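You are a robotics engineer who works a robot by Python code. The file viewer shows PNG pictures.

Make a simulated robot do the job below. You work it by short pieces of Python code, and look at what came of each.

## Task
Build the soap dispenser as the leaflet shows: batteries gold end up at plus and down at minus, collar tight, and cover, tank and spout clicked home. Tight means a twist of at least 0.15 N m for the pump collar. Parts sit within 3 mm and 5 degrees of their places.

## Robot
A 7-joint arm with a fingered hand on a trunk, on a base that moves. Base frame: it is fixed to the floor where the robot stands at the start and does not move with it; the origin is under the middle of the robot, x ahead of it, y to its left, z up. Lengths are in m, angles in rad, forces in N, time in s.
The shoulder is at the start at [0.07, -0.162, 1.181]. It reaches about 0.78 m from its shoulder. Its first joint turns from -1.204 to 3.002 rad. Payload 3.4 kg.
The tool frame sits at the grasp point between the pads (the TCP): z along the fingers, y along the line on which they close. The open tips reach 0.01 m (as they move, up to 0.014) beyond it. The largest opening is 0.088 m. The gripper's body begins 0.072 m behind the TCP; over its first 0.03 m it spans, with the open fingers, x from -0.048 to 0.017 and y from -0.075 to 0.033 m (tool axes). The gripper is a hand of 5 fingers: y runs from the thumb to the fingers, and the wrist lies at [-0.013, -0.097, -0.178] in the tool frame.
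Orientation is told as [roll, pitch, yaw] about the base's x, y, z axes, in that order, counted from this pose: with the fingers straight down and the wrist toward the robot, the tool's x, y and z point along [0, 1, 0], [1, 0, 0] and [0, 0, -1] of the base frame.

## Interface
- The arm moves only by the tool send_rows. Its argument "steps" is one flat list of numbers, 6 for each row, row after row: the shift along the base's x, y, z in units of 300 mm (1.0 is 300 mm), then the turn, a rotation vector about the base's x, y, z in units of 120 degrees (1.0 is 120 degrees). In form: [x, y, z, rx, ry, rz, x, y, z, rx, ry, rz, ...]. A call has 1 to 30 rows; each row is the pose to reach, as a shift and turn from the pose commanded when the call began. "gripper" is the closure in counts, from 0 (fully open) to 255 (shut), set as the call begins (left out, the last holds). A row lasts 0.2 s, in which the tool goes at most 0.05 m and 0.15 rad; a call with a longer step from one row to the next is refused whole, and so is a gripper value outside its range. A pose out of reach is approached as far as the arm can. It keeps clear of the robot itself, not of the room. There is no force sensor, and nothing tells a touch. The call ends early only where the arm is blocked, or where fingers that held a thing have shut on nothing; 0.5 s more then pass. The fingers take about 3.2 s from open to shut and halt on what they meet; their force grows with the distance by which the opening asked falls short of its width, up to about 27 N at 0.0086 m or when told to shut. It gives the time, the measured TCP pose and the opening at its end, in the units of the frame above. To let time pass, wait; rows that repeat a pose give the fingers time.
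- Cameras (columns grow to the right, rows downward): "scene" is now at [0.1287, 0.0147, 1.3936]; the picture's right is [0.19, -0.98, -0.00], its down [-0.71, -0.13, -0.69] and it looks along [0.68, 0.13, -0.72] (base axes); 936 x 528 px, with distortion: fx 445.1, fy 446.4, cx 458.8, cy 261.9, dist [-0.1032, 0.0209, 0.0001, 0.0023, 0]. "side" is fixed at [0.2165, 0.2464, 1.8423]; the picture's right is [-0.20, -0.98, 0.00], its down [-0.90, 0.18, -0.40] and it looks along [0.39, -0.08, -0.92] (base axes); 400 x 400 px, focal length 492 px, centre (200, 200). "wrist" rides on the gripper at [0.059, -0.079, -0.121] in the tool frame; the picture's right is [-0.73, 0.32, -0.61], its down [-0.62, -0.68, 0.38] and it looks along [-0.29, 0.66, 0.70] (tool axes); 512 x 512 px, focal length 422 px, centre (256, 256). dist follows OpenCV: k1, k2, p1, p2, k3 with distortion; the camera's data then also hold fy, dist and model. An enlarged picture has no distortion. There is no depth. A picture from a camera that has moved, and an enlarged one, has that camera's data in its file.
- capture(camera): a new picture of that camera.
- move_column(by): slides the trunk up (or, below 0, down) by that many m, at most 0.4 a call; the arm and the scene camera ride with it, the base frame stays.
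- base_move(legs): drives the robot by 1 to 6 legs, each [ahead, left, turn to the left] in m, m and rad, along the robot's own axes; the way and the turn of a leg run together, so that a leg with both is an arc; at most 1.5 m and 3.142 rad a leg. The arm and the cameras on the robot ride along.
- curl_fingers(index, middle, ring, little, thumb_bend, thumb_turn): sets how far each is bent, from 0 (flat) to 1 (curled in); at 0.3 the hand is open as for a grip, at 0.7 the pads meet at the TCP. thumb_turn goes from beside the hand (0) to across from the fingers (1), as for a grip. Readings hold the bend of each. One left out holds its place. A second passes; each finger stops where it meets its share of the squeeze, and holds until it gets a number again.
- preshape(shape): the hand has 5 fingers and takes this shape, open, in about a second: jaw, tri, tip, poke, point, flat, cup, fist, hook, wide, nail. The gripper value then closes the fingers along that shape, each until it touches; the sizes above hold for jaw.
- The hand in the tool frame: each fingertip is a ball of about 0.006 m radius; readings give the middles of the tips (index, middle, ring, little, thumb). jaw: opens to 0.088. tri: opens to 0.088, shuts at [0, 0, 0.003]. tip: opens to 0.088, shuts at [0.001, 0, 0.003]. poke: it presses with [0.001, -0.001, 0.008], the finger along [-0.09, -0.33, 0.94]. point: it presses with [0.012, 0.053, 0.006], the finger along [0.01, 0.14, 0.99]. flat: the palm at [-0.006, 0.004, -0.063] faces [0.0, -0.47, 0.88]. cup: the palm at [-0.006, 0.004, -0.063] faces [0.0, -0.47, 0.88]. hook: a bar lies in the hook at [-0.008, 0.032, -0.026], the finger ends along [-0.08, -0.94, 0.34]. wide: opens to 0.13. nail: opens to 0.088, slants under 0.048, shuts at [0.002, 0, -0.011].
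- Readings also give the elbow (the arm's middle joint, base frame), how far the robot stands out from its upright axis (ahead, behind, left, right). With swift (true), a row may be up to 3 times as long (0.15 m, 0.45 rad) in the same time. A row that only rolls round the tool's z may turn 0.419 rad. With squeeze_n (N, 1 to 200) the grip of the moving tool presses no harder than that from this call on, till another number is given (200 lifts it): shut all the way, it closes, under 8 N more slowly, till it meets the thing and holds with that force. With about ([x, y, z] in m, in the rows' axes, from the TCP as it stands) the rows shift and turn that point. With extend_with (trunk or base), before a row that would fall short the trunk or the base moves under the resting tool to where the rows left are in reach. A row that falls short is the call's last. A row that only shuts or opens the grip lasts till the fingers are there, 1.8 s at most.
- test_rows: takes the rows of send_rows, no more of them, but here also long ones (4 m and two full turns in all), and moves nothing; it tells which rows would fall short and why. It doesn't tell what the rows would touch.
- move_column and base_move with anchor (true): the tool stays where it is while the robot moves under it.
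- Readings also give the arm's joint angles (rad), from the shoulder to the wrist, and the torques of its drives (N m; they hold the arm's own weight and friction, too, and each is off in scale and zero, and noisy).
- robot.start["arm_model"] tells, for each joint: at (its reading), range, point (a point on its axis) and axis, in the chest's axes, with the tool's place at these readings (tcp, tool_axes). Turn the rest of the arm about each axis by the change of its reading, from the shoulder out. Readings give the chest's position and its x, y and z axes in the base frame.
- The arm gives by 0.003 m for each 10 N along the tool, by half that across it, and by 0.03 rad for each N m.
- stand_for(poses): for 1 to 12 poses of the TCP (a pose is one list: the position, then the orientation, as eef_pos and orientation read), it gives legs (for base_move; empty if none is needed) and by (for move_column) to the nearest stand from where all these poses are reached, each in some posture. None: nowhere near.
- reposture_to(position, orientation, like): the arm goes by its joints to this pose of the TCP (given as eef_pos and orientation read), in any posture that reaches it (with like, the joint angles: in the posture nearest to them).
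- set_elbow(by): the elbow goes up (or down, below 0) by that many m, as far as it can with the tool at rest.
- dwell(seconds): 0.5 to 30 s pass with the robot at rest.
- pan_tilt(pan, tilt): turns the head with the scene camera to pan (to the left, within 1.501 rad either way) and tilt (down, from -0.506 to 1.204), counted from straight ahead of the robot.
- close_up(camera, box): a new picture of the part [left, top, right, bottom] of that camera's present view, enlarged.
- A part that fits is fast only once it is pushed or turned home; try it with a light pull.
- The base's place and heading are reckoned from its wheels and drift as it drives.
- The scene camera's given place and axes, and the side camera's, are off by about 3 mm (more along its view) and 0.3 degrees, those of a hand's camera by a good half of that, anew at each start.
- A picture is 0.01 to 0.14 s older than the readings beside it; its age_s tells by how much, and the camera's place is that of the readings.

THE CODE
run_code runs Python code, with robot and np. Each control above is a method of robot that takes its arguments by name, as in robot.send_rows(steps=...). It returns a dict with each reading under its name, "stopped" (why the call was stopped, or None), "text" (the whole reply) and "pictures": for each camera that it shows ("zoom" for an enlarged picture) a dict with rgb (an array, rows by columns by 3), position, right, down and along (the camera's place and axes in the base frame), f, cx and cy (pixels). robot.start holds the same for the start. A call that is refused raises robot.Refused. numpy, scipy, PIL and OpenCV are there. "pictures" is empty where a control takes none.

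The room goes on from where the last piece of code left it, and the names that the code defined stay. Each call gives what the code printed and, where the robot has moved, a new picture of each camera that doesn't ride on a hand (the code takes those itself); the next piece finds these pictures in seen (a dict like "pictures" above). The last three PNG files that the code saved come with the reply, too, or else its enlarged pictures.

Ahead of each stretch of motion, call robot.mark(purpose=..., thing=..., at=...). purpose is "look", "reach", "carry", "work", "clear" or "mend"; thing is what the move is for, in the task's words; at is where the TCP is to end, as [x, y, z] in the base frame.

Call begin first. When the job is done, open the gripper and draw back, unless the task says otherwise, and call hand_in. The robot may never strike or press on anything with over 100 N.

Request:
begin()

```text
The code runs in /workdir/runs/start0.
time: 0.0
eef_pos: [0.1987, 0.1876, 1.1351]
orientation: [-0.001, 0.0, -0.003]
gripper_width: 0.0879
shape: jaw
bend: [0.3, 0.3, 0.3, 0.3, 0.3, 0.97]
fingertips: [[0.0052, 0.0492, 0.0013], [-0.0086, 0.0494, 0.0025], [-0.023, 0.0502, 0.0004], [-0.036, 0.0481, -0.0153], [-0.0005, -0.0496, 0.0004]]
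joint angles: [2.637, -0.325, -1.445, 1.981, -1.208, 1.403, -0.843]
joint torques: [5.86, 6.03, 1.5, -1.7, -0.43, 0.34, -0.07]
elbow: [0.2035, -0.0372, 1.4293]
trunk travel left (down, up): [-0.667, 0.273]
robot x, y, heading: [-0.0, -0.0001, -0.0]
stands out: [0.274, 0.261, 0.265, 0.261]
chest position: [0.0011, 0.001, 1.18]
chest axes: [[1.0, 0.0, 0.0], [0.0, 1.0, 0.0001], [0.0, -0.0001, 1.0]]
head pan, tilt: [0.187, 0.81]
at 0 s; pictures: scene, side
```

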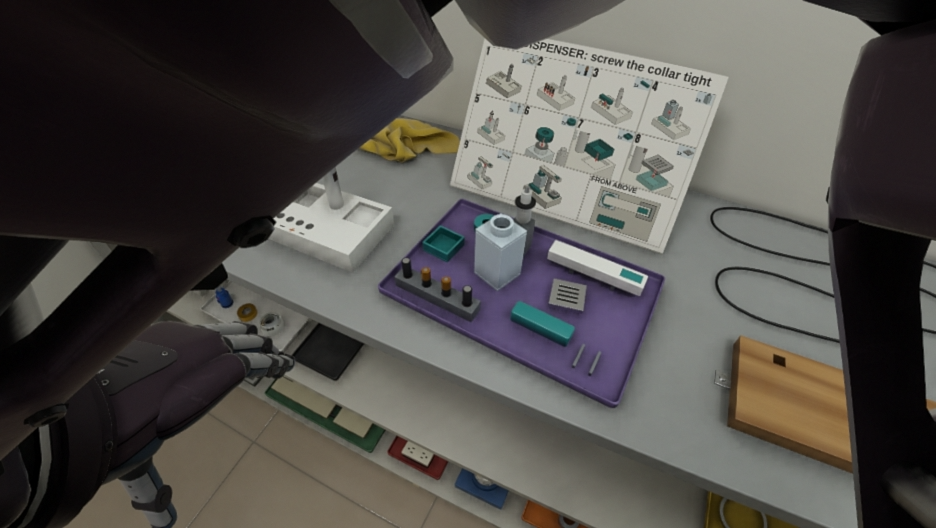

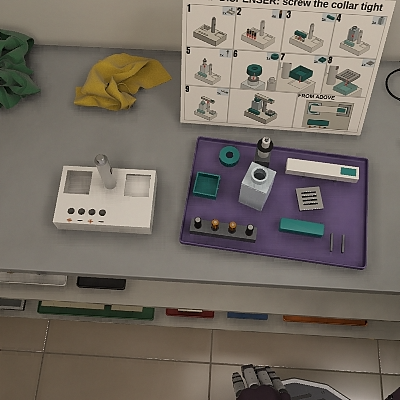

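```python
from PIL import Image
import json
def save(p,name,scale=1):
    im=Image.fromarray(np.asarray(p['rgb']).astype(np.uint8))
    if scale!=1: im=im.resize((int(im.width*scale),int(im.height*scale)),Image.LANCZOS)
    im.save(name)
print(robot.start.keys())
print(robot.start['arm_model'])
r=robot.close_up(camera='scene',box=[440,30,740,260])
print(r['text']); z=r['pictures']['zoom']; print({k:v for k,v in z.items() if k!='rgb'}, z['rgb'].shape)
save(z,'a.png')
r=robot.close_up(camera='side',box=[175,0,390,140]); save(r['pictures']['zoom'],'b.png')
r=robot.close_up(camera='side',box=[170,110,380,290]); save(r['pictures']['zoom'],'c.png')
```

```text
dict_keys(['stopped', 'text', 'time', 'eef_pos', 'orientation', 'gripper_width', 'shape', 'bend', 'fingertips', 'joint angles', 'joint torques', 'elbow', 'trunk travel left (down, up)', 'robot x, y, heading', 'stands out', 'chest position', 'chest axes', 'head pan, tilt', 'pictures', 'arm_model'])
{'at': [2.63754, -0.32393, -1.44478, 1.98077, -1.20847, 1.40237, -0.84247], 'range': [[-1.15192, 2.96706], [-0.40143, 2.56563], [-2.56563, 2.56563], [0.03491, 2.51327], [-2.86234, 2.86234], [-1.41372, 1.41372], [-3.00197, 3.00197]], 'point': [[0.07, -0.095, 0.0], [0.07, -0.1615, 0.0], [0.1125, -0.132, 0.0769], [0.204, -0.0364, 0.2503], [0.1776, 0.0441, 0.2254], [0.1025, 0.1747, 0.1315], [0.1356, 0.1747, 0.0876]], 'axis': [[0.0, -1.0, 0.0001], [0.8756, 0.0, -0.483], [0.4579, 0.3183, 0.8301], [-0.8494, -0.1191, 0.5142], [-0.4232, 0.7357, -0.5288], [-0.5959, -0.6657, -0.4492], [0.6019, 0.0001, -0.7986]], 'slides': [False, False, False, False, False, False, False], 'tcp': [0.1994, 0.1873, -0.0463], 'tool_axes': [[-0.0001, 1.0, 0.0], [1.0, 0.0001, 0.0001], [0.0001, 0.0, -1.0]]}
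2.15 times; it has an f, cx and cy of its own
{'position': array([0.1287, 0.0147, 1.3936]), 'right': array([ 1.854e-01, -9.827e-01, -1.000e-04]), 'down': array([-0.7113, -0.1341, -0.6899]), 'along': array([ 0.678 ,  0.128 , -0.7239]), 'f': 954.9, 'cx': 167.9, 'cy': 529.6, 'age_s': 0.037} (526, 936, 3)
at 0 s; pictures: a.png, b.png, c.png
```

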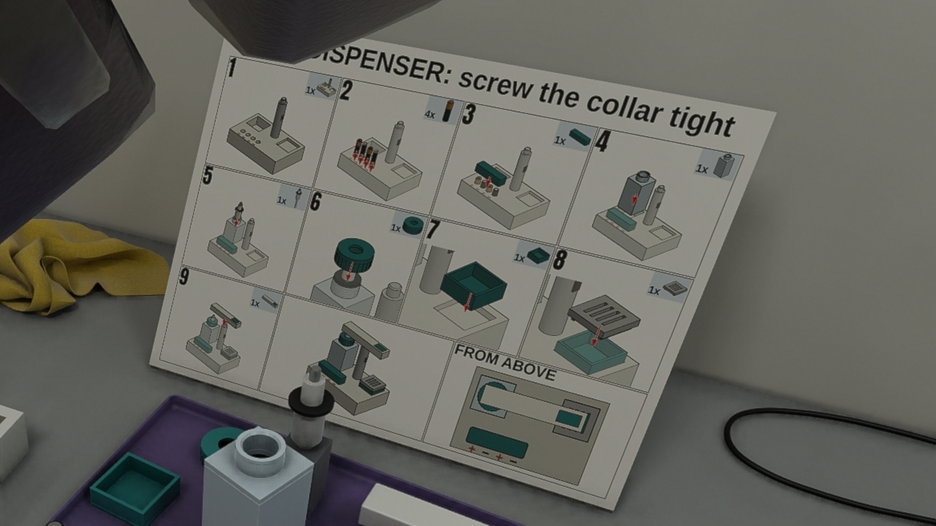

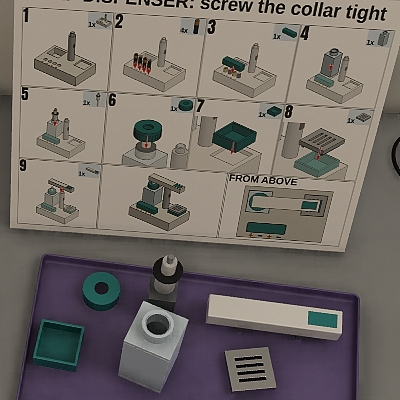

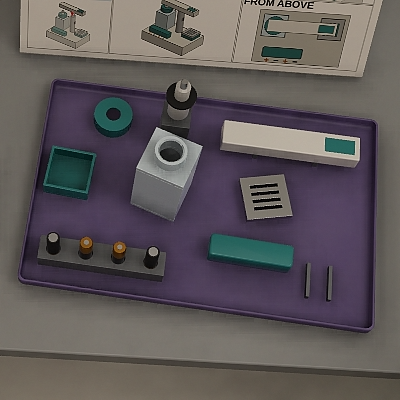

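```python
def cu(cam,box,name=None,scale=1):
    r=robot.close_up(camera=cam,box=box); z=r['pictures']['zoom']
    if name: save(z,name,scale)
    return z
cu('scene',[480,45,600,120],'a.png')
cu('scene',[585,65,725,145],'b.png')
cu('scene',[465,95,585,170],'c.png')
```

```text
at 0 s; pictures: a.png, b.png, c.png
```

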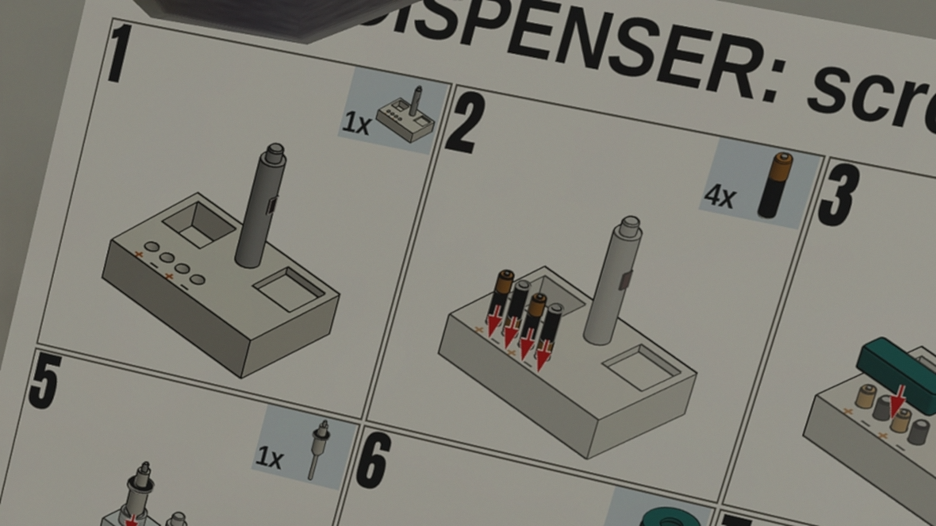

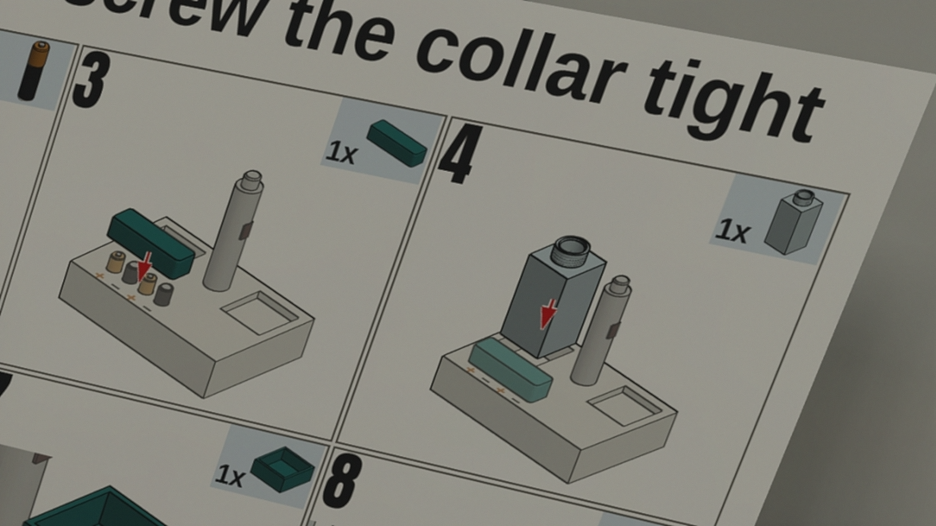

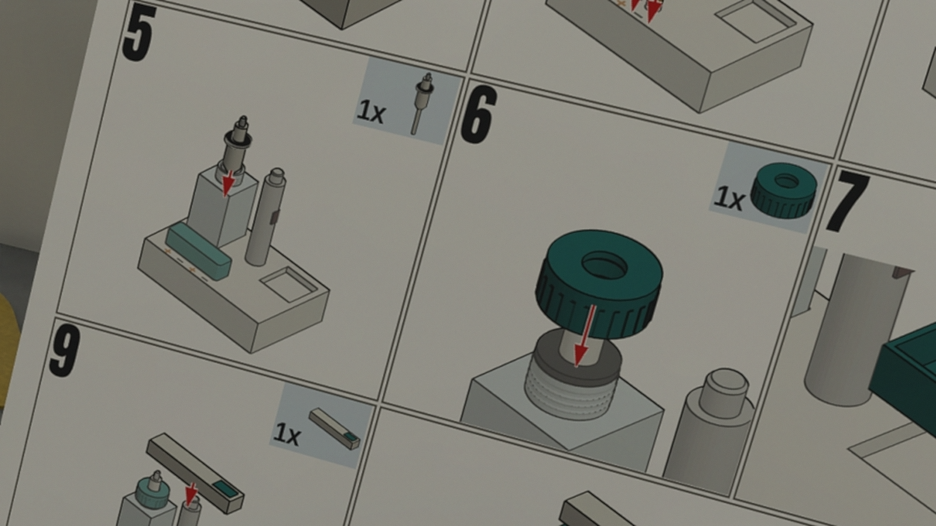

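```python
cu('scene',[570,120,705,200],'a.png')
cu('scene',[455,140,590,215],'b.png')
cu('scene',[575,170,690,245],'c.png')
```

```text
at 0 s; pictures: a.png, b.png, c.png
```

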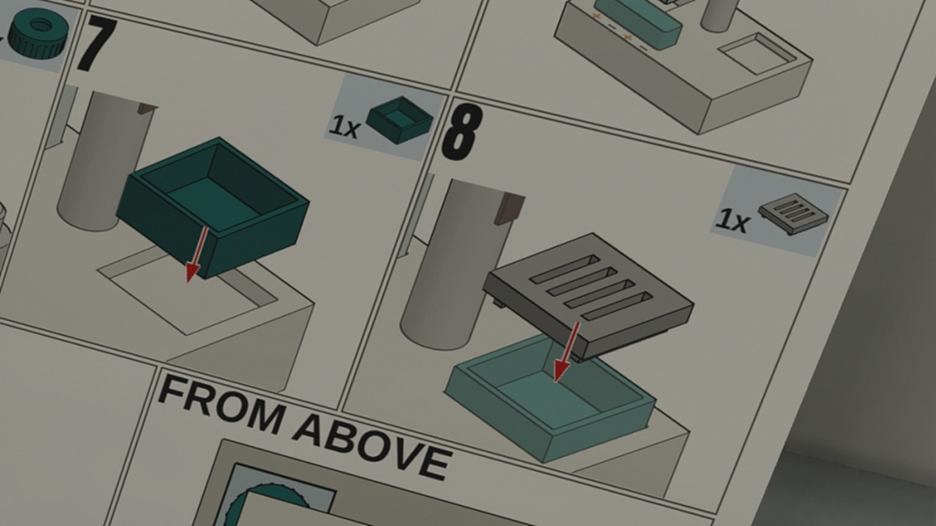

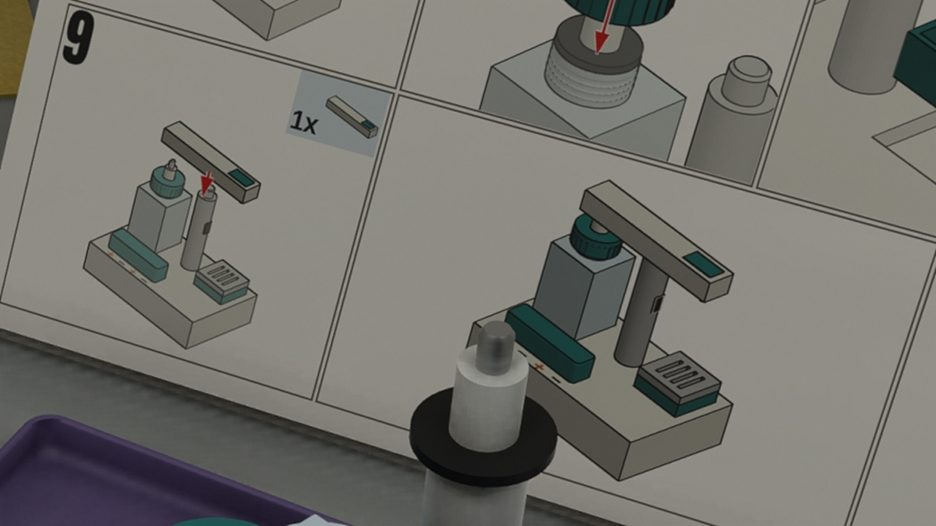

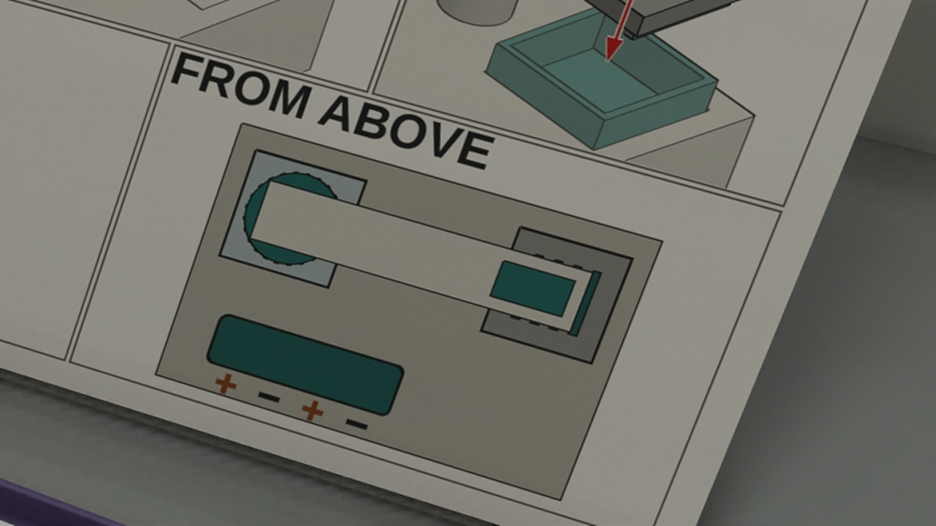

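```python
Z={}
Z['s_bat']=cu('scene',[385,245,500,325],'a.png')
Z['s_tank']=cu('scene',[410,180,560,300],'b.png')
Z['s_right']=cu('scene',[500,235,660,385],'c.png')
```

```text
at 0 s; pictures: a.png, b.png, c.png
```

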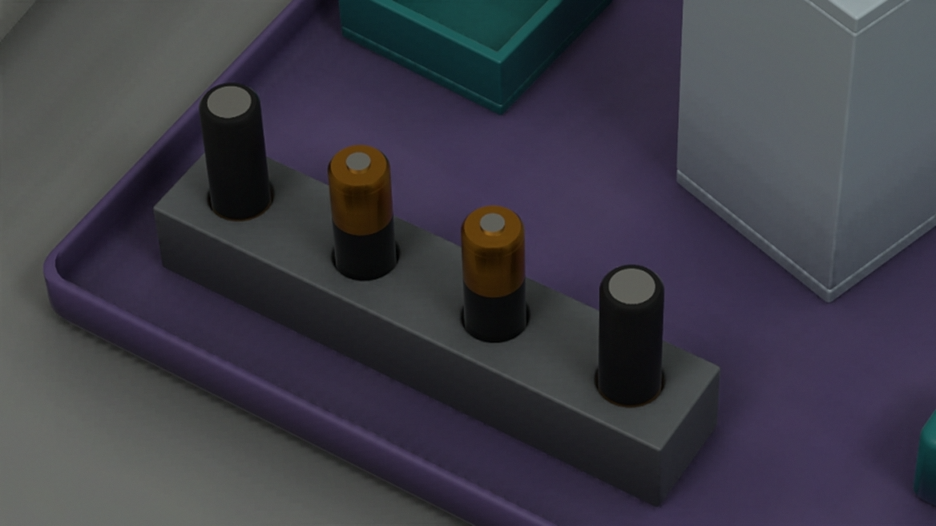

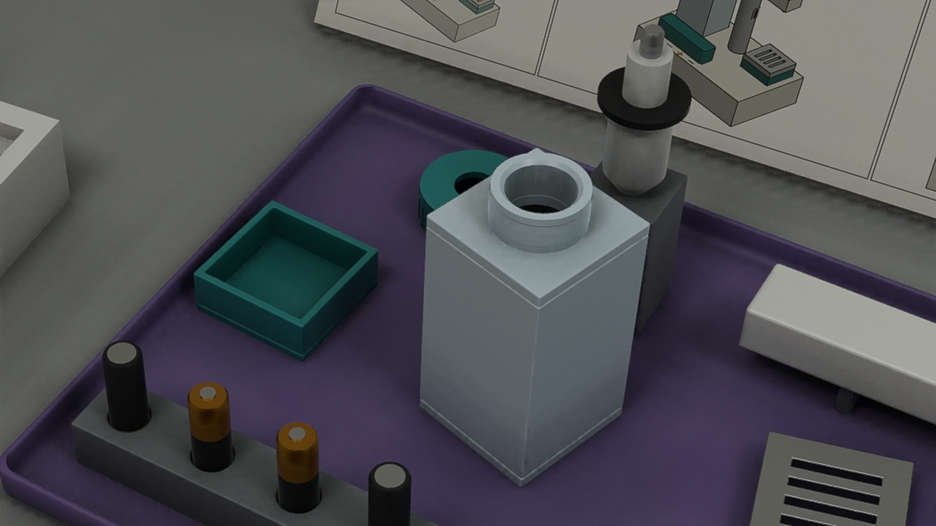

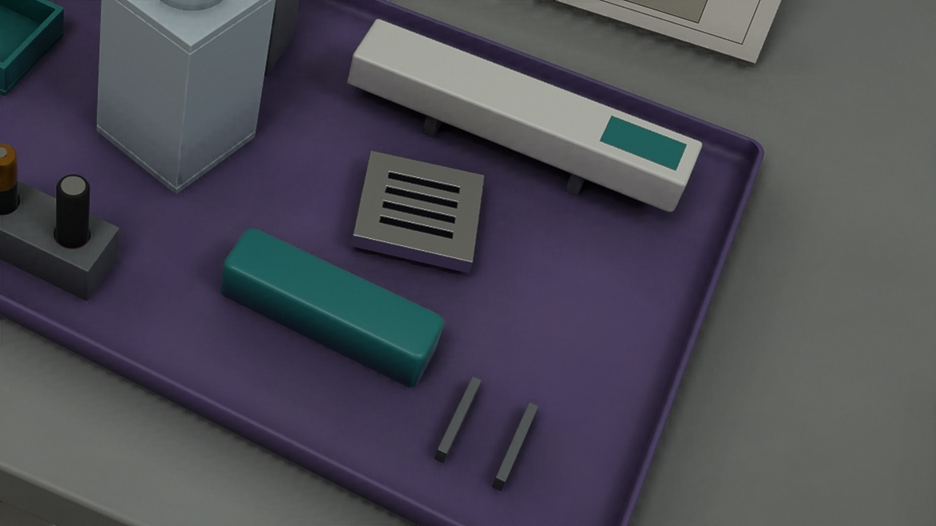

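```python
Z['s_base']=cu('scene',[260,165,400,275],'a.png')
Z['t_base']=cu('side',[45,135,165,255],'b.png',2.4)
Z['t_bat']=cu('side',[185,195,265,275],'c.png',2.4)
```

```text
at 0 s; pictures: a.png, b.png, c.png
```

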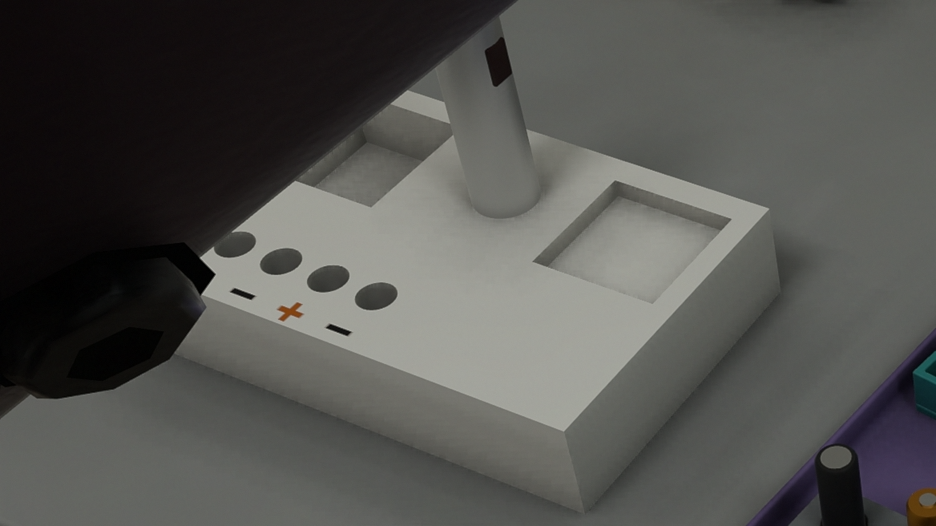

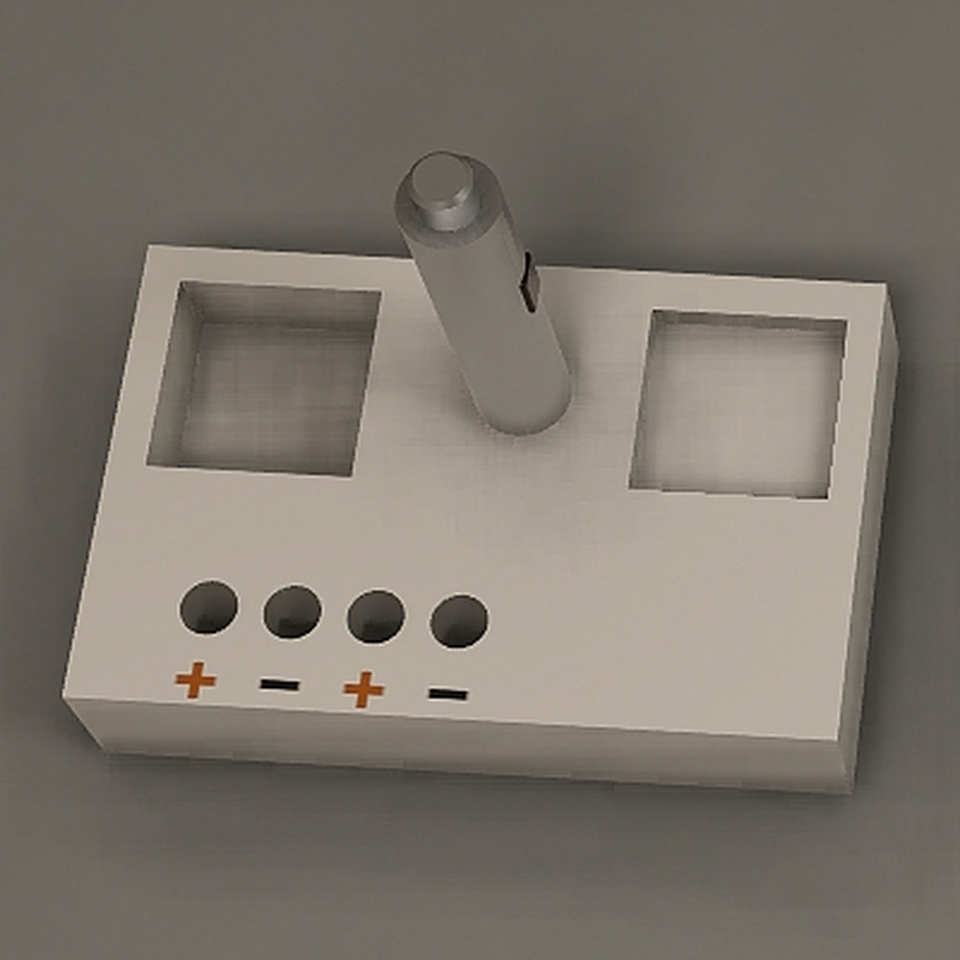

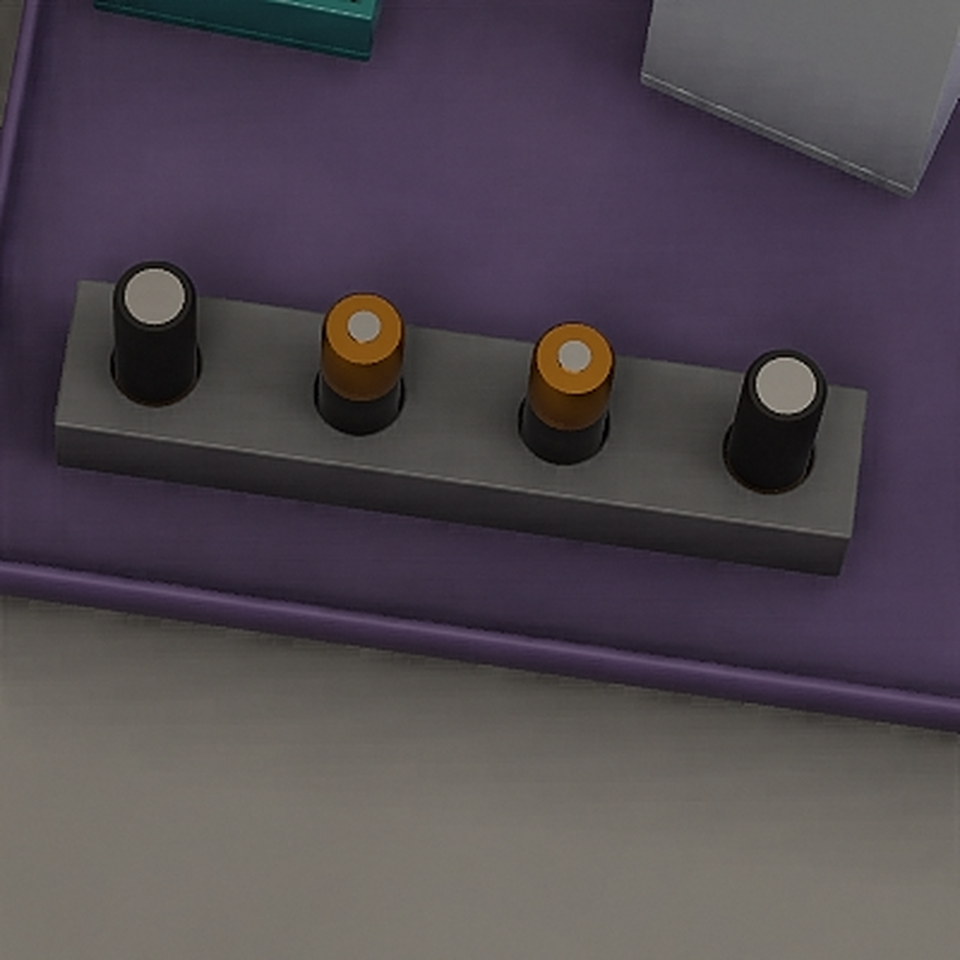

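```python
import cv2
from scipy.spatial.transform import Rotation as Rot
from scipy.optimize import least_squares
np.set_printoptions(precision=4,suppress=True,linewidth=160)
def ray(p,u,v,s=1):
    u=(u+0.5)/s-0.5; v=(v+0.5)/s-0.5
    d=np.array(p['right'])*(u-p['cx'])/p['f']+np.array(p['down'])*(v-p['cy'])/p.get('fy',p['f'])+np.array(p['along'])
    return np.array(p['position'],float),d/np.linalg.norm(d)
def proj(p,X,s=1):
    d=np.atleast_2d(X)-np.array(p['position'])
    z=d@np.array(p['along'])
    u=d@np.array(p['right'])/z*p['f']+p['cx']; v=d@np.array(p['down'])/z*p.get('fy',p['f'])+p['cy']
    return (np.c_[u,v]+0.5)*s-0.5
def tri(*rays):
    A=np.zeros((3,3));b=np.zeros(3)
    for o,d in rays:
        M=np.eye(3)-np.outer(d,d);A+=M;b+=M@o
    X=np.linalg.solve(A,b)
    return X,[np.linalg.norm(np.cross(X-o,d)) for o,d in rays]
def onz(r,z):
    o,d=r; return o+d*(z-o[2])/d[2]
for a,b in [((229,101),(155,296)),((358,161),(364,326)),((492,222),(574,356)),((631,286),(786,385)),((155,207),(57,423)),((661,450),(848,536)),((719,368),(867,391)),((660,503),(838,576))]:
    print('bat',*tri(ray(Z['s_bat'],*a),ray(Z['t_bat'],*b,2.4)))
for a,b in [((565,431),(838,740)),((768,209),(886,284)),((583,513),(852,795)),((533,262),(629,488)),((654,302),(828,498)),((732,220),(847,320)),((615,181),(652,310)),((376,296),(459,621)),((328,278),(376,616)),((281,261),(292,611)),((371,207),(352,477))]:
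    print('base',*tri(ray(Z['s_base'],*a),ray(Z['t_base'],*b,2.4)))
Z['t_tank']=cu('side',[210,130,295,215],'a.png',2.4)
Z['t_right']=cu('side',[272,150,368,246],'b.png',2.4)
Z['t_tray']=cu('side',[183,138,250,205],'c.png',2.4)
print({k:v for k,v in Z['t_tray'].items() if k!='rgb'})
```

```text
bat [0.568  0.1788 0.9118] [np.float64(0.00036296756655401465), np.float64(0.0003629675665541116)]
bat [0.5558 0.1454 0.9115] [np.float64(0.00026865179274885486), np.float64(0.00026865179274882564)]
bat [0.5433 0.112  0.9117] [np.float64(0.00022732039933386254), np.float64(0.0002273203993339449)]
bat [0.5309 0.0786 0.9118] [np.float64(1.1958012849980253e-05), np.float64(1.1958012850025651e-05)]
bat [0.5606 0.1977 0.8796] [np.float64(0.0004252073404111008), np.float64(0.000425207340410985)]
bat [0.5134 0.0685 0.8785] [np.float64(0.00022668541659439178), np.float64(0.00022668541659427014)]
bat [0.538  0.0592 0.8793] [np.float64(5.0046067289661305e-05), np.float64(5.004606728963907e-05)]
bat [0.5124 0.0684 0.86  ] [np.float64(0.0004650464415228955), np.float64(0.0004650464415229059)]
base [0.5778 0.2775 0.8949] [np.float64(0.00069630551906326), np.float64(0.0006963055190631403)]
base [0.7042 0.2441 0.8942] [np.float64(0.00034908482179192427), np.float64(0.00034908482179179905)]
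base [0.5767 0.2778 0.8551] [np.float64(0.0004845405901589272), np.float64(0.0004845405901589395)]
base [0.6588 0.3201 0.8942] [np.float64(0.0006725684508340693), np.float64(0.0006725684508340502)]
base [0.6451 0.2691 0.895 ] [np.float64(0.0007823613392412491), np.float64(0.0007823613392413145)]
base [0.6962 0.256  0.8935] [np.float64(0.0005625964050901675), np.float64(0.0005625964050903266)]
base [0.7095 0.3067 0.8939] [np.float64(0.0007122789869176244), np.float64(0.0007122789869176032)]
base [0.63   0.3686 0.8946] [np.float64(0.0007492956188490957), np.float64(0.000749295618848781)]
base [0.6356 0.3895 0.8951] [np.float64(0.0007515700654415096), np.float64(0.0007515700654414137)]
base [0.6415 0.4107 0.8947] [np.float64(0.0007817458755703539), np.float64(0.0007817458755701919)]
base [0.6763 0.391  0.895 ] [np.float64(0.0008360448391480001), np.float64(0.0008360448391478664)]
{'position': array([0.2165, 0.2464, 1.8423]), 'right': array([-0.2003, -0.9797,  0.    ]), 'down': array([-0.8998,  0.1839, -0.3957]), 'along': array([ 0.3877, -0.0792, -0.9184]), 'f': 2935.8, 'cx': 101.5, 'cy': 370.1, 'age_s': 0.048}
at 0 s; pictures: a.png, b.png, c.png
```

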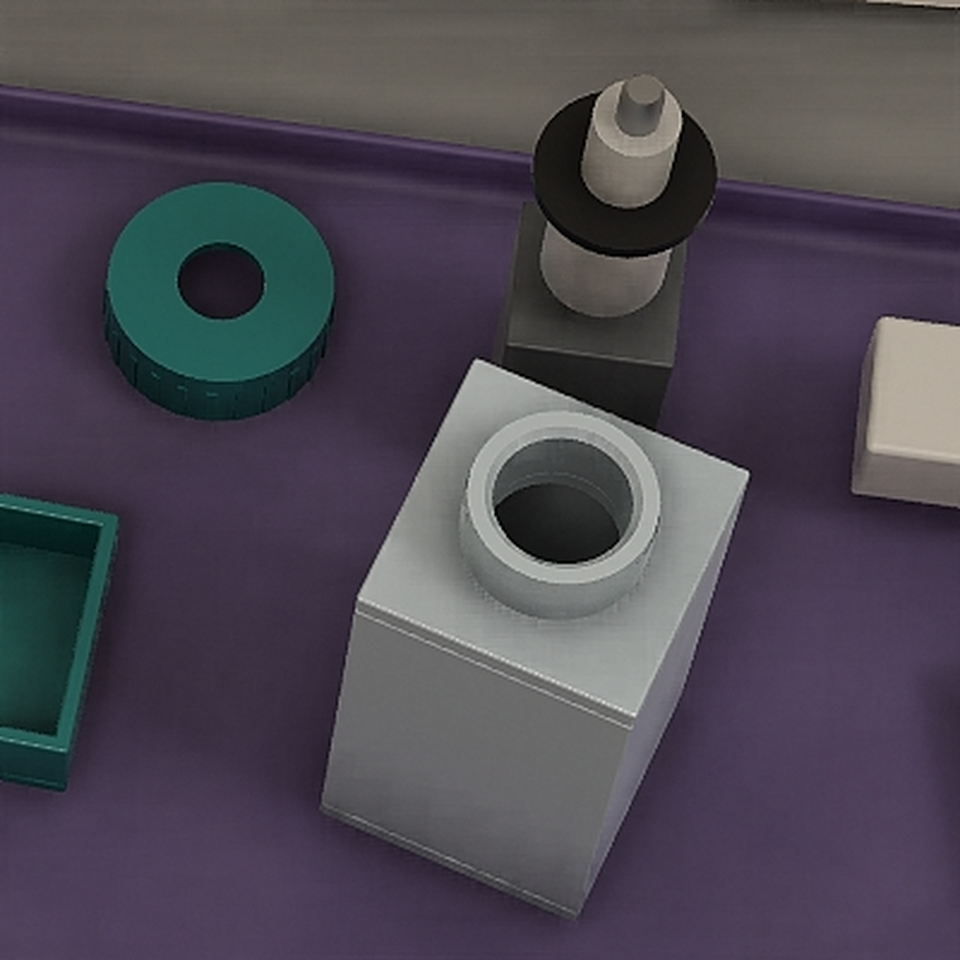

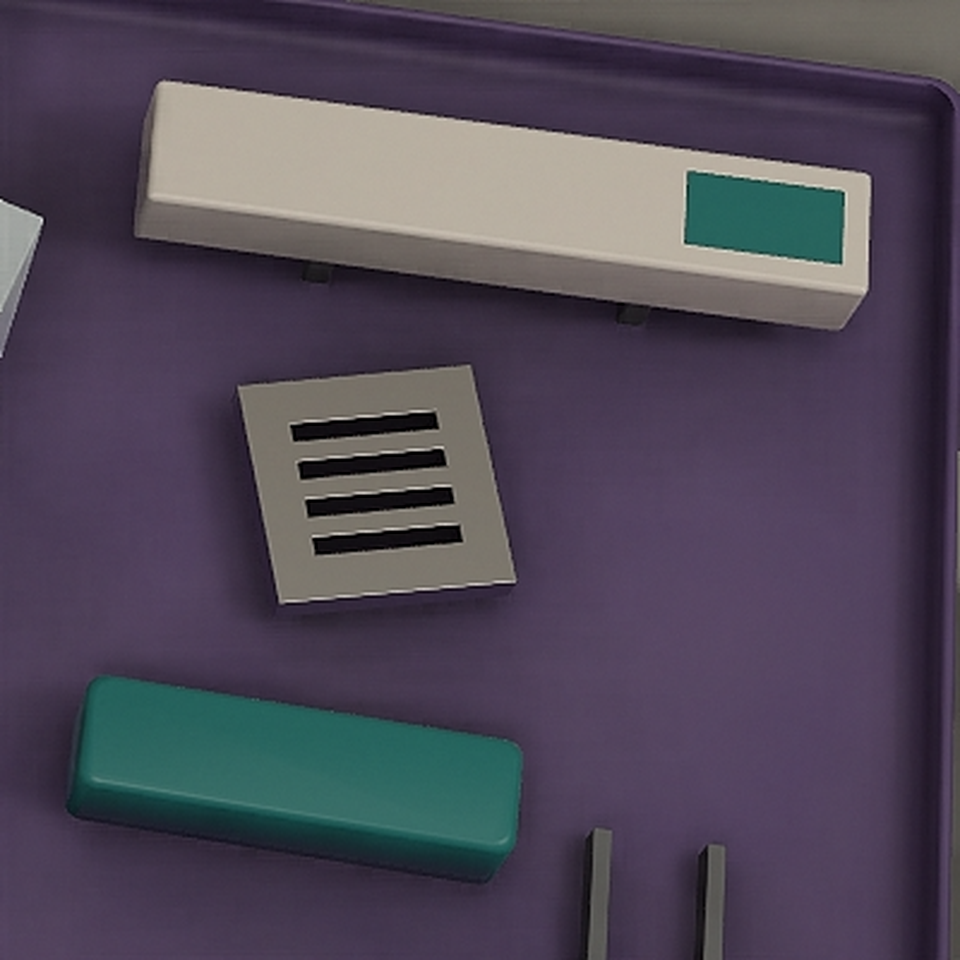

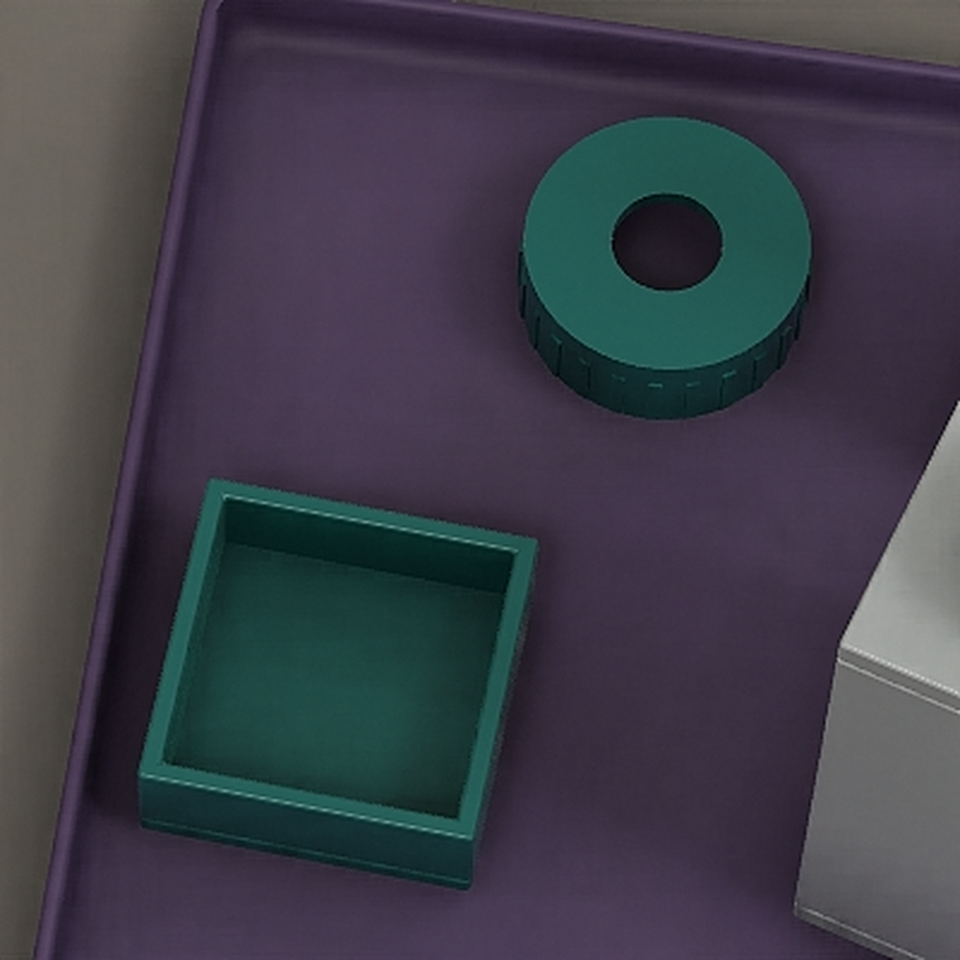

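```python
def T(n,pa,a,pb,b,sa=1,sb=2.4):
    X,e=tri(ray(Z[pa],*a,sa),ray(Z[pb],*b,sb)); print(n,X,round(e[0]*1000,2)); return X
tk=[T('tank top','s_tank',a,'t_tank',b) for a,b in [((427,217),(358,596)),((540,298),(635,715)),((650,223),(749,472)),((537,148),(478,359))]]
tb=[T('tank bot','s_tank',a,'t_tank',b) for a,b in [((420,406),(321,811)),((522,487),(577,919))]]
T('neck','s_tank',(541,186),'t_tank',(564,496))
T('pump top','s_tank',(653,32),'t_tank',(644,91))
T('pump stem top','s_tank',(650,56),'t_tank',(638,117))
T('pump flange','s_tank',(645,95),'t_tank',(625,168))
T('pump stand','s_tank',(686,176),'t_tank',(689,220))
T('collar','s_tank',(474,186),'t_tank',(221,281))
dt=[T('drip','s_tank',a,'t_tray',b) for a,b in [((195,272),(139,772)),((302,325),(474,837)),((378,250),(538,540)),((273,201),(211,479))]]
T('drip bot','s_tank',(303,360),'t_tray',(470,890))
gr=[T('grille','s_right',a,'t_right',b) for a,b in [((353,235),(280,603)),((472,262),(516,581)),((485,175),(471,365)),((371,151),(238,386))]]
T('grille low','s_right',(470,273),'t_right',(510,598))
sp=[T('spout pad','s_right',a,'t_right',b) for a,b in [((600,141),(685,243)),((677,170),(843,265)),((687,144),(845,190)),((611,116),(688,170))]]
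so=[T('spout','s_right',a,'t_right',b) for a,b in [((353,56),(148,196)),((685,186),(866,292)),((703,142),(872,174)),((377,18),(158,80)),((348,81),(135,236)),((673,212),(843,331))]]
cv_=[T('cover','s_right',a,'t_right',b) for a,b in [((222,263),(73,778)),((425,361),(514,848)),((447,318),(525,743)),((249,226),(92,673)),((414,387),(491,884)),((220,293),(65,815))]]
for n,q in [('tank',tk),('drip',dt),('gr',gr),('pad',sp),('spout',so[:4]),('cover',cv_[:4])]:
    q=np.array(q);e=np.roll(q,-1,0)-q
    print(n,q.mean(0),np.linalg.norm(e,axis=1),np.degrees(np.arctan2(e[:,1],e[:,0])))
r=robot.capture(camera='wrist'); save(r['pictures']['wrist'],'a.png',1.8); print({k:v for k,v in r['pictures']['wrist'].items() if k!='rgb'}); print(r['text'])
```

```text
tank top [0.6128 0.0804 0.9514] 0.12
tank top [0.5803 0.0382 0.952 ] 0.05
tank top [0.6222 0.0062 0.9526] 0.06
tank top [0.6541 0.0482 0.9524] 0.01
tank bot [0.6114 0.0804 0.8576] 0.09
tank bot [0.5796 0.0379 0.8578] 0.17
neck [0.6174 0.0434 0.9673] 0.08
pump top [0.6842 0.0137 0.9851] 0.07
pump stem top [0.685  0.0134 0.9743] 0.29
pump flange [0.6845 0.0136 0.9572] 0.01
pump stand [ 0.693  -0.0061  0.9152] 0.49
collar [0.7199 0.0763 0.8734] 0.08
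drip [0.6463 0.1744 0.8769] 0.49
drip [0.625  0.1278 0.8781] 0.16
drip [0.6721 0.1075 0.8765] 0.19
drip [0.6928 0.154  0.876 ] 0.48
drip bot [0.6246 0.1278 0.8595] 0.34
grille [ 0.5608 -0.0412  0.8699] 0.39
grille [ 0.5557 -0.0922  0.8695] 0.38
grille [ 0.6066 -0.098   0.8696] 0.13
grille [ 0.6121 -0.0469  0.8692] 0.19
grille low [ 0.5546 -0.0924  0.863 ] 0.06
spout pad [ 0.6164 -0.1437  0.8914] 0.36
spout pad [ 0.6042 -0.175   0.8924] 0.24
spout pad [ 0.6216 -0.1814  0.8915] 0.49
spout pad [ 0.6332 -0.1498  0.8911] 0.53
spout [ 0.6511 -0.0339  0.8901] 0.27
spout [ 0.5981 -0.1788  0.8896] 0.44
spout [ 0.6242 -0.1884  0.8915] 0.45
spout [ 0.6776 -0.0436  0.8914] 0.0
spout [ 0.6494 -0.0334  0.8747] 0.17
spout [ 0.5966 -0.1781  0.8735] 0.3
cover [0.5292 0.0137 0.877 ] 0.1
cover [ 0.496  -0.0719  0.8762] 0.17
cover [ 0.517  -0.08    0.8788] 0.27
cover [0.5506 0.0041 0.8781] 0.18
cover [ 0.4942 -0.0703  0.8596] 0.06
cover [0.5277 0.0129 0.8578] 0.18
tank [0.6173 0.0433 0.9521] [0.0533 0.0527 0.0527 0.0524] [-127.584   -37.3541   52.7573  142.0855]
drip [0.6591 0.1409 0.8769] [0.0513 0.0513 0.0509 0.0508] [-114.4744  -23.3437   66.0867  156.249 ]
gr [ 0.5838 -0.0696  0.8696] [0.0513 0.0512 0.0514 0.0516] [-95.6237  -6.4553  83.9477 173.6978]
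pad [ 0.6189 -0.1625  0.8916] [0.0336 0.0186 0.0337 0.0179] [-111.2634  -20.0933   69.8564  160.1766]
spout [ 0.6378 -0.1112  0.8907] [0.1543 0.0279 0.1544 0.0283] [-110.0778  -20.3245   69.7648  159.9814]
cover [ 0.5232 -0.0335  0.8775] [0.0918 0.0227 0.0906 0.0235] [-111.1711  -21.2771   68.2705  155.9237]
{'position': array([0.1202, 0.2453, 1.2552]), 'right': array([ 0.3217, -0.7265,  0.6072]), 'down': array([-0.6807, -0.6233, -0.385 ]), 'along': array([ 0.6582, -0.2894, -0.695 ]), 'f': 421.7, 'cx': 256.0, 'cy': 256.0, 'age_s': 0.025}
taken
at 0 s; pictures: a.png
```

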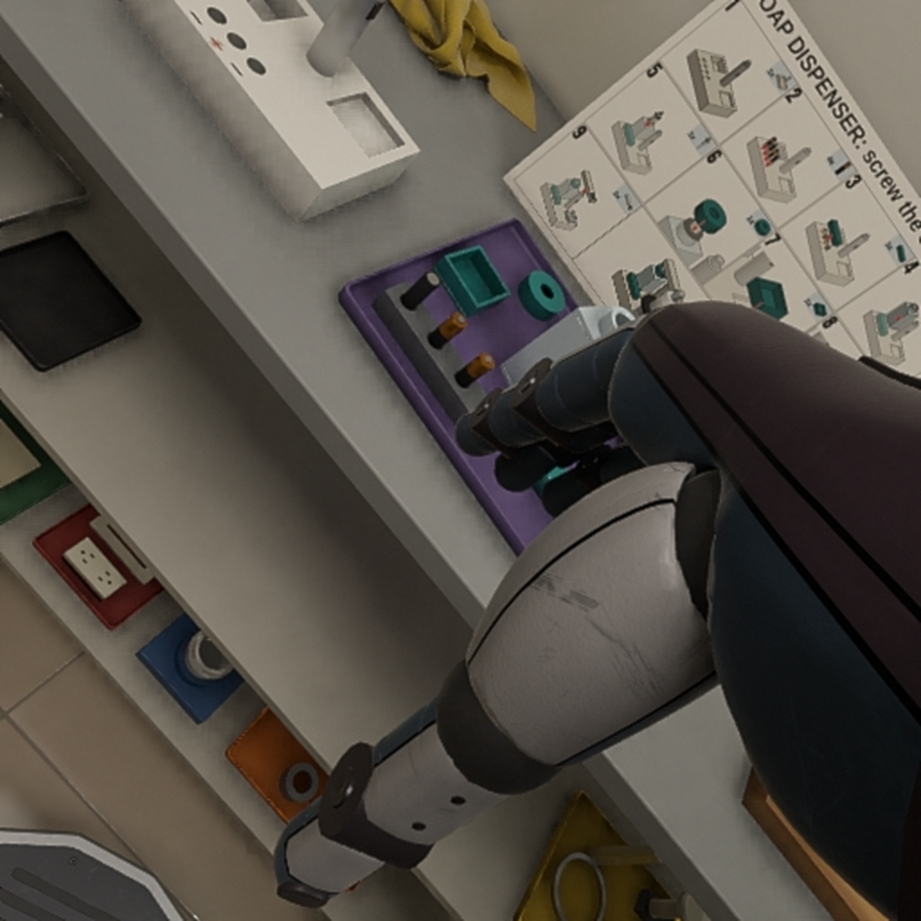

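```python
W0=r['pictures']['wrist']
S0=robot.start['pictures']['scene']; T0=robot.start['pictures']['side']
print({k:v for k,v in S0.items() if k!='rgb'})
for uv in [(0,267),(200,283),(399,299)]: print('edge',onz(ray(T0,*uv),0.855))
for uv in [(180,123),(362,135)]: print('leaflet bottom',onz(ray(T0,*uv),0.855))
for uv in [(0,44),(170,53),(399,66)]: print('wall',onz(ray(T0,*uv),0.855))
P={}
for n,uv in dict(FL=(62,696),FR=(838,740),BR=(886,284),BL=(148,245),tFL=(146,465),tFR=(352,477),tBR=(382,292),tBL=(180,281),dFL=(629,488),dFR=(828,498),dBR=(847,320),dBL=(652,310),h1=(209,607),h2=(292,611),h3=(376,616),h4=(459,621),h1l=(180,607),h1r=(238,607),col=(523,391)).items():
    P[n]=onz(ray(Z['t_base'],*uv,2.4),0.8946)
c=(P['FL']+P['FR']+P['BR']+P['BL'])/4
e=P['FL']-P['FR']+P['BL']-P['BR']; yawB=np.arctan2(e[1],e[0])-np.pi/2
print(c,np.degrees(yawB))
Rz=lambda a:Rot.from_rotvec([0,0,a]).as_matrix()
for n in P: print(n,P[n],(Rz(-yawB)@(P[n]-c))*1000)
for z in [0.99,1.0,1.01,1.02,1.03]: print(z,Rz(-yawB)@(onz(ray(Z['t_base'],441,178,2.4),z)-c)*1000,Rz(-yawB)@(onz(ray(Z['t_base'],449,200,2.4),z)-c)*1000)
d=np.radians
poses=[[0.568,0.179,0.905,0,0,d(-15)],[0.647,0.432,0.905,0,0,d(-15)],[0.523,-0.034,0.87,0,0,d(-21)],[0.617,0.043,0.935,0,0,d(-37)],[0.71,0.41,1.1,0,0,d(-15)],[0.71,0.41,0.985,0,0,d(80)],[0.71,0.41,0.985,0,0,d(-50)],[0.72,0.076,0.866,0,0,d(70)],[0.638,-0.111,0.883,0,0,d(-20)],[0.6845,0.0136,1.06,0,0,d(-15)]]
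print(robot.stand_for(poses=poses)['text'])
```

```text
{'position': array([0.1287, 0.0147, 1.3936]), 'right': array([ 0.1854, -0.9827, -0.0001]), 'down': array([-0.7113, -0.1341, -0.6899]), 'along': array([ 0.678 ,  0.128 , -0.7239]), 'f': 445.1, 'cx': 458.8, 'cy': 261.9, 'fy': 446.4, 'dist': array([-0.1032,  0.0209,  0.0001,  0.0023,  0.    ]), 'model': 'radial', 'age_s': 0.037}
edge [0.5684 0.5961 0.855 ]
edge [0.4528 0.1981 0.855 ]
edge [ 0.3406 -0.1875  0.855 ]
leaflet bottom [0.8353 0.1678 0.855 ]
leaflet bottom [ 0.7188 -0.2396  0.855 ]
wall [1.1562 0.5713 0.855 ]
wall [1.0419 0.1546 0.855 ]
wall [ 0.8887 -0.3941  0.855 ]
[0.6664 0.358  0.8946] -14.96288763528636
FL [0.6292 0.4717 0.8946] [-65.2822 100.2548   0.    ]
FR [0.5773 0.278  0.8946] [ -65.4016 -100.3122    0.    ]
BR [0.7037 0.2444 0.8946] [  65.4016 -100.1612    0.    ]
BL [0.7554 0.438  0.8946] [ 65.2822 100.2187   0.    ]
tFL [0.6901 0.4445 0.8946] [ 0.5977 89.7115  0.    ]
tFR [0.6758 0.3917 0.8946] [ 0.3889 34.9251  0.    ]
tBR [0.7285 0.3776 0.8946] [54.944  34.9699  0.    ]
tBL [0.7427 0.4306 0.8946] [54.9961 89.7708  0.    ]
dFL [0.658  0.3206 0.8946] [  1.5777 -38.3378   0.    ]
dFR [0.6447 0.2697 0.8946] [  1.8303 -90.9222   0.    ]
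dBR [0.6952 0.2564 0.8946] [ 54.028  -90.7468  -0.    ]
dBL [0.7086 0.3072 0.8946] [ 53.8927 -38.1849  -0.    ]
h1 [0.6464 0.4322 0.8946] [-38.5202  66.5195   0.    ]
h2 [0.6409 0.4112 0.8946] [-38.3505  44.8164   0.    ]
h3 [0.6352 0.39   0.8946] [-38.4434  22.8321   0.    ]
h4 [0.6295 0.3691 0.8946] [-38.5516   1.1306   0.    ]
h1l [0.6479 0.4396 0.8946] [-38.9681  74.0418   0.    ]
h1r [0.6449 0.4249 0.8946] [-38.0722  58.9971   0.    ]
col [0.6917 0.3443 0.8946] [27.9549 -6.7706  0.    ]
0.99 [40.4126 -0.9864 95.4   ] [34.4831 -3.7898 95.4   ]
1.0 [ 35.1768  -3.603  105.4   ] [ 29.3169  -6.3735 105.4   ]
1.01 [ 29.941   -6.2197 115.4   ] [ 24.1507  -8.9573 115.4   ]
1.02 [ 24.7052  -8.8363 125.4   ] [ 18.9845 -11.541  125.4   ]
1.03 [ 19.4694 -11.453  135.4   ] [ 13.8182 -14.1248 135.4   ]
legs: [[0.225, 0.375, 0.0]]
by: 0.1
at 0 s; pictures: scene, side
```

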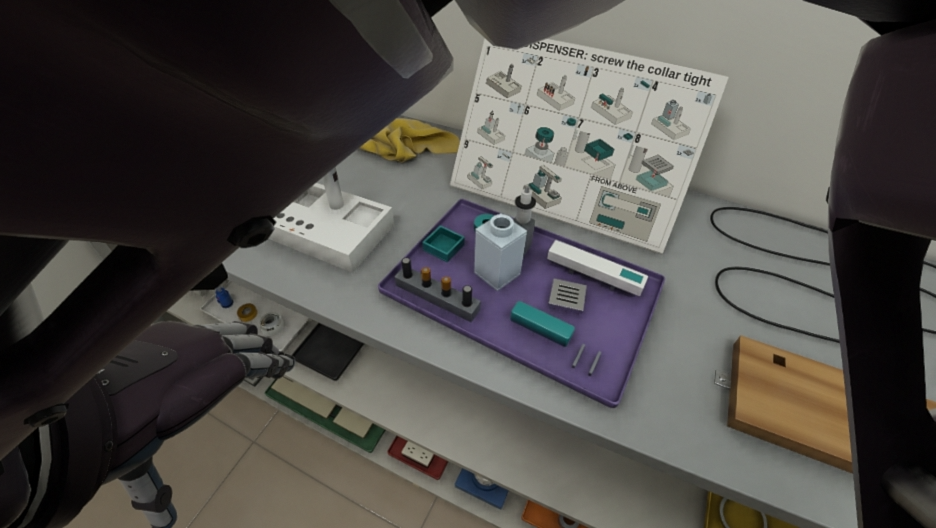

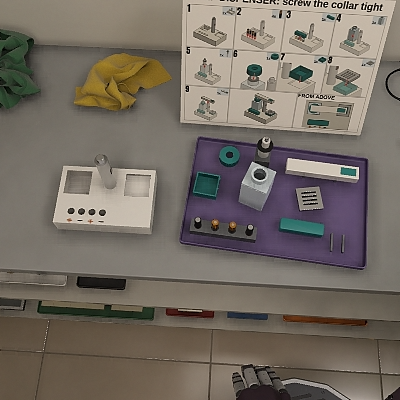

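```python
AM=robot.start['arm_model']
q0=np.array(AM['at']); QR=np.array(AM['range']); JP=np.array(AM['point']); JA=np.array(AM['axis']); JA/=np.linalg.norm(JA,axis=1)[:,None]
R0=np.array([[0,1,0],[1,0,0],[0,0,-1]],float).T
TA=np.array(AM['tool_axes']).T; TP=np.array(AM['tcp'])
def rodr(a,t):
    K=np.array([[0,-a[2],a[1]],[a[2],0,-a[0]],[-a[1],a[0],0]]); return np.eye(3)+np.sin(t)*K+(1-np.cos(t))*K@K
def fk(q,full=False):
    R=np.eye(3);t=np.zeros(3);pts=[];ax=[]
    for i in range(7):
        pts.append(R@JP[i]+t);ax.append(R@JA[i])
        Ri=rodr(JA[i],q[i]-q0[i]); t=t+R@(JP[i]-Ri@JP[i]); R=R@Ri
    p=R@TP+t
    if full: return p,R@TA,np.array(pts),np.array(ax)
    return p,R@TA
def Rori(o): return Rot.from_euler('xyz',o).as_matrix()@R0
def ik(p,R,q,it=60,center=0.05):
    q=np.array(q,float); mid=QR.mean(1); half=(QR[:,1]-QR[:,0])/2
    for k in range(it):
        pp,RR,pts,ax=fk(q,True)
        e=np.r_[p-pp,0.3*Rot.from_matrix(R@RR.T).as_rotvec()]
        J=np.r_[np.cross(ax,pp-pts).T,0.3*ax.T]
        Ji=J.T@np.linalg.inv(J@J.T+1e-4*np.eye(6))
        x=(q-mid)/half
        dq=Ji@e+(np.eye(7)-Ji@J)@(-center*8*x**5/half)*(k<it-8)
        n=np.abs(dq).max()
        if n>0.3: dq*=0.3/n
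        q=np.clip(q+dq,QR[:,0],QR[:,1])
    return q,np.linalg.norm(e),np.minimum(q-QR[:,0],QR[:,1]-q).min()
print(fk(np.zeros(7),True))
def tochest(st,p,R):
    Rb=Rz(st[2]); return Rb.T@(np.array(p)-np.array([st[0],st[1],st[3]])),Rb.T@R
rng=np.random.default_rng(0)
st=(0.15,0.40,d(-16),1.28)
for ps in poses:
    p,R=tochest(st,ps[:3],Rori(ps[3:]))
    out=[]
    for s in [q0]+[rng.uniform(QR[:,0],QR[:,1]) for _ in range(5)]:
        q,e,m=ik(p,R,s,100)
        if e<2e-3: out.append((round(m,2),q))
    out.sort(key=lambda t:-t[0])
    print(np.round(ps,2),[(m,np.round(q,2)) for m,q in out[:1]], fk(out[0][1],True)[2][3] if out else None)
```

```text
(array([ 0.0402, -0.1491, -0.7703]), array([[-0.    ,  0.7986, -0.6019],
       [ 1.    , -0.0001, -0.0002],
       [-0.0002, -0.6019, -0.7986]]), array([[ 0.07  , -0.095 ,  0.    ],
       [ 0.07  , -0.1615,  0.    ],
       [ 0.0699, -0.1615, -0.0927],
       [ 0.0984, -0.1616, -0.3089],
       [ 0.0698, -0.1617, -0.3925],
       [ 0.0699, -0.1617, -0.57  ],
       [ 0.0699, -0.1617, -0.625 ]]), array([[ 0.    , -1.    ,  0.0001],
       [-1.    ,  0.    ,  0.    ],
       [-0.    , -0.0002, -1.    ],
       [ 0.    , -1.    ,  0.0002],
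       [-0.0001, -0.0001, -1.    ],
       [ 0.    , -1.    ,  0.0002],
       [-0.0001, -0.0002, -1.    ]]))
[ 0.57  0.18  0.9   0.    0.   -0.26] [(np.float64(0.11), array([ 1.28,  0.7 , -1.95,  2.  , -2.75,  1.16, -1.44]))] [ 0.3091 -0.341  -0.0829]
[ 0.65  0.43  0.9   0.    0.   -0.26] [(np.float64(0.19), array([ 1.41, -0.22, -2.12,  1.37, -2.34,  1.18, -1.19]))] [ 0.3603 -0.0717 -0.0625]
[ 0.52 -0.03  0.87  0.    0.   -0.37] [(np.float64(0.71), array([ 0.77,  1.15, -1.36,  1.71,  0.5 , -0.7 ,  1.14]))] [ 0.1807 -0.4317 -0.1049]
[ 0.62  0.04  0.94  0.    0.   -0.65] [(np.float64(0.34), array([ 1.41,  0.81, -1.94,  1.71, -2.49,  1.07, -1.46]))] [ 0.298  -0.3666 -0.0469]
[ 0.71  0.41  1.1   0.    0.   -0.26] [(np.float64(0.23), array([ 1.9 , -0.17, -2.03,  1.34, -1.81,  1.12, -1.52]))] [ 0.3582 -0.0844  0.0853]
[0.71 0.41 0.98 0.   0.   1.4 ] [(np.float64(0.31), array([ 1.37, -0.09, -1.67,  0.74, -1.08,  0.98,  2.09]))] [ 0.3683 -0.1042 -0.0629]
[ 0.71  0.41  0.98  0.    0.   -0.87] [] None
[0.72 0.08 0.87 0.   0.   1.22] [] None
[ 0.64 -0.11  0.88  0.    0.   -0.35] [(np.float64(0.4), array([ 1.32, -0.  ,  2.03,  0.95,  2.28,  0.78,  1.73]))] [ 0.3657 -0.1868 -0.0905]
[ 0.68  0.01  1.06  0.    0.   -0.26] [(np.float64(0.53), array([ 1.63,  0.82, -1.82,  1.47, -1.98,  0.88, -2.31]))] [ 0.301  -0.3685  0.0075]
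at 0 s; pictures: none, as the robot has not moved
```

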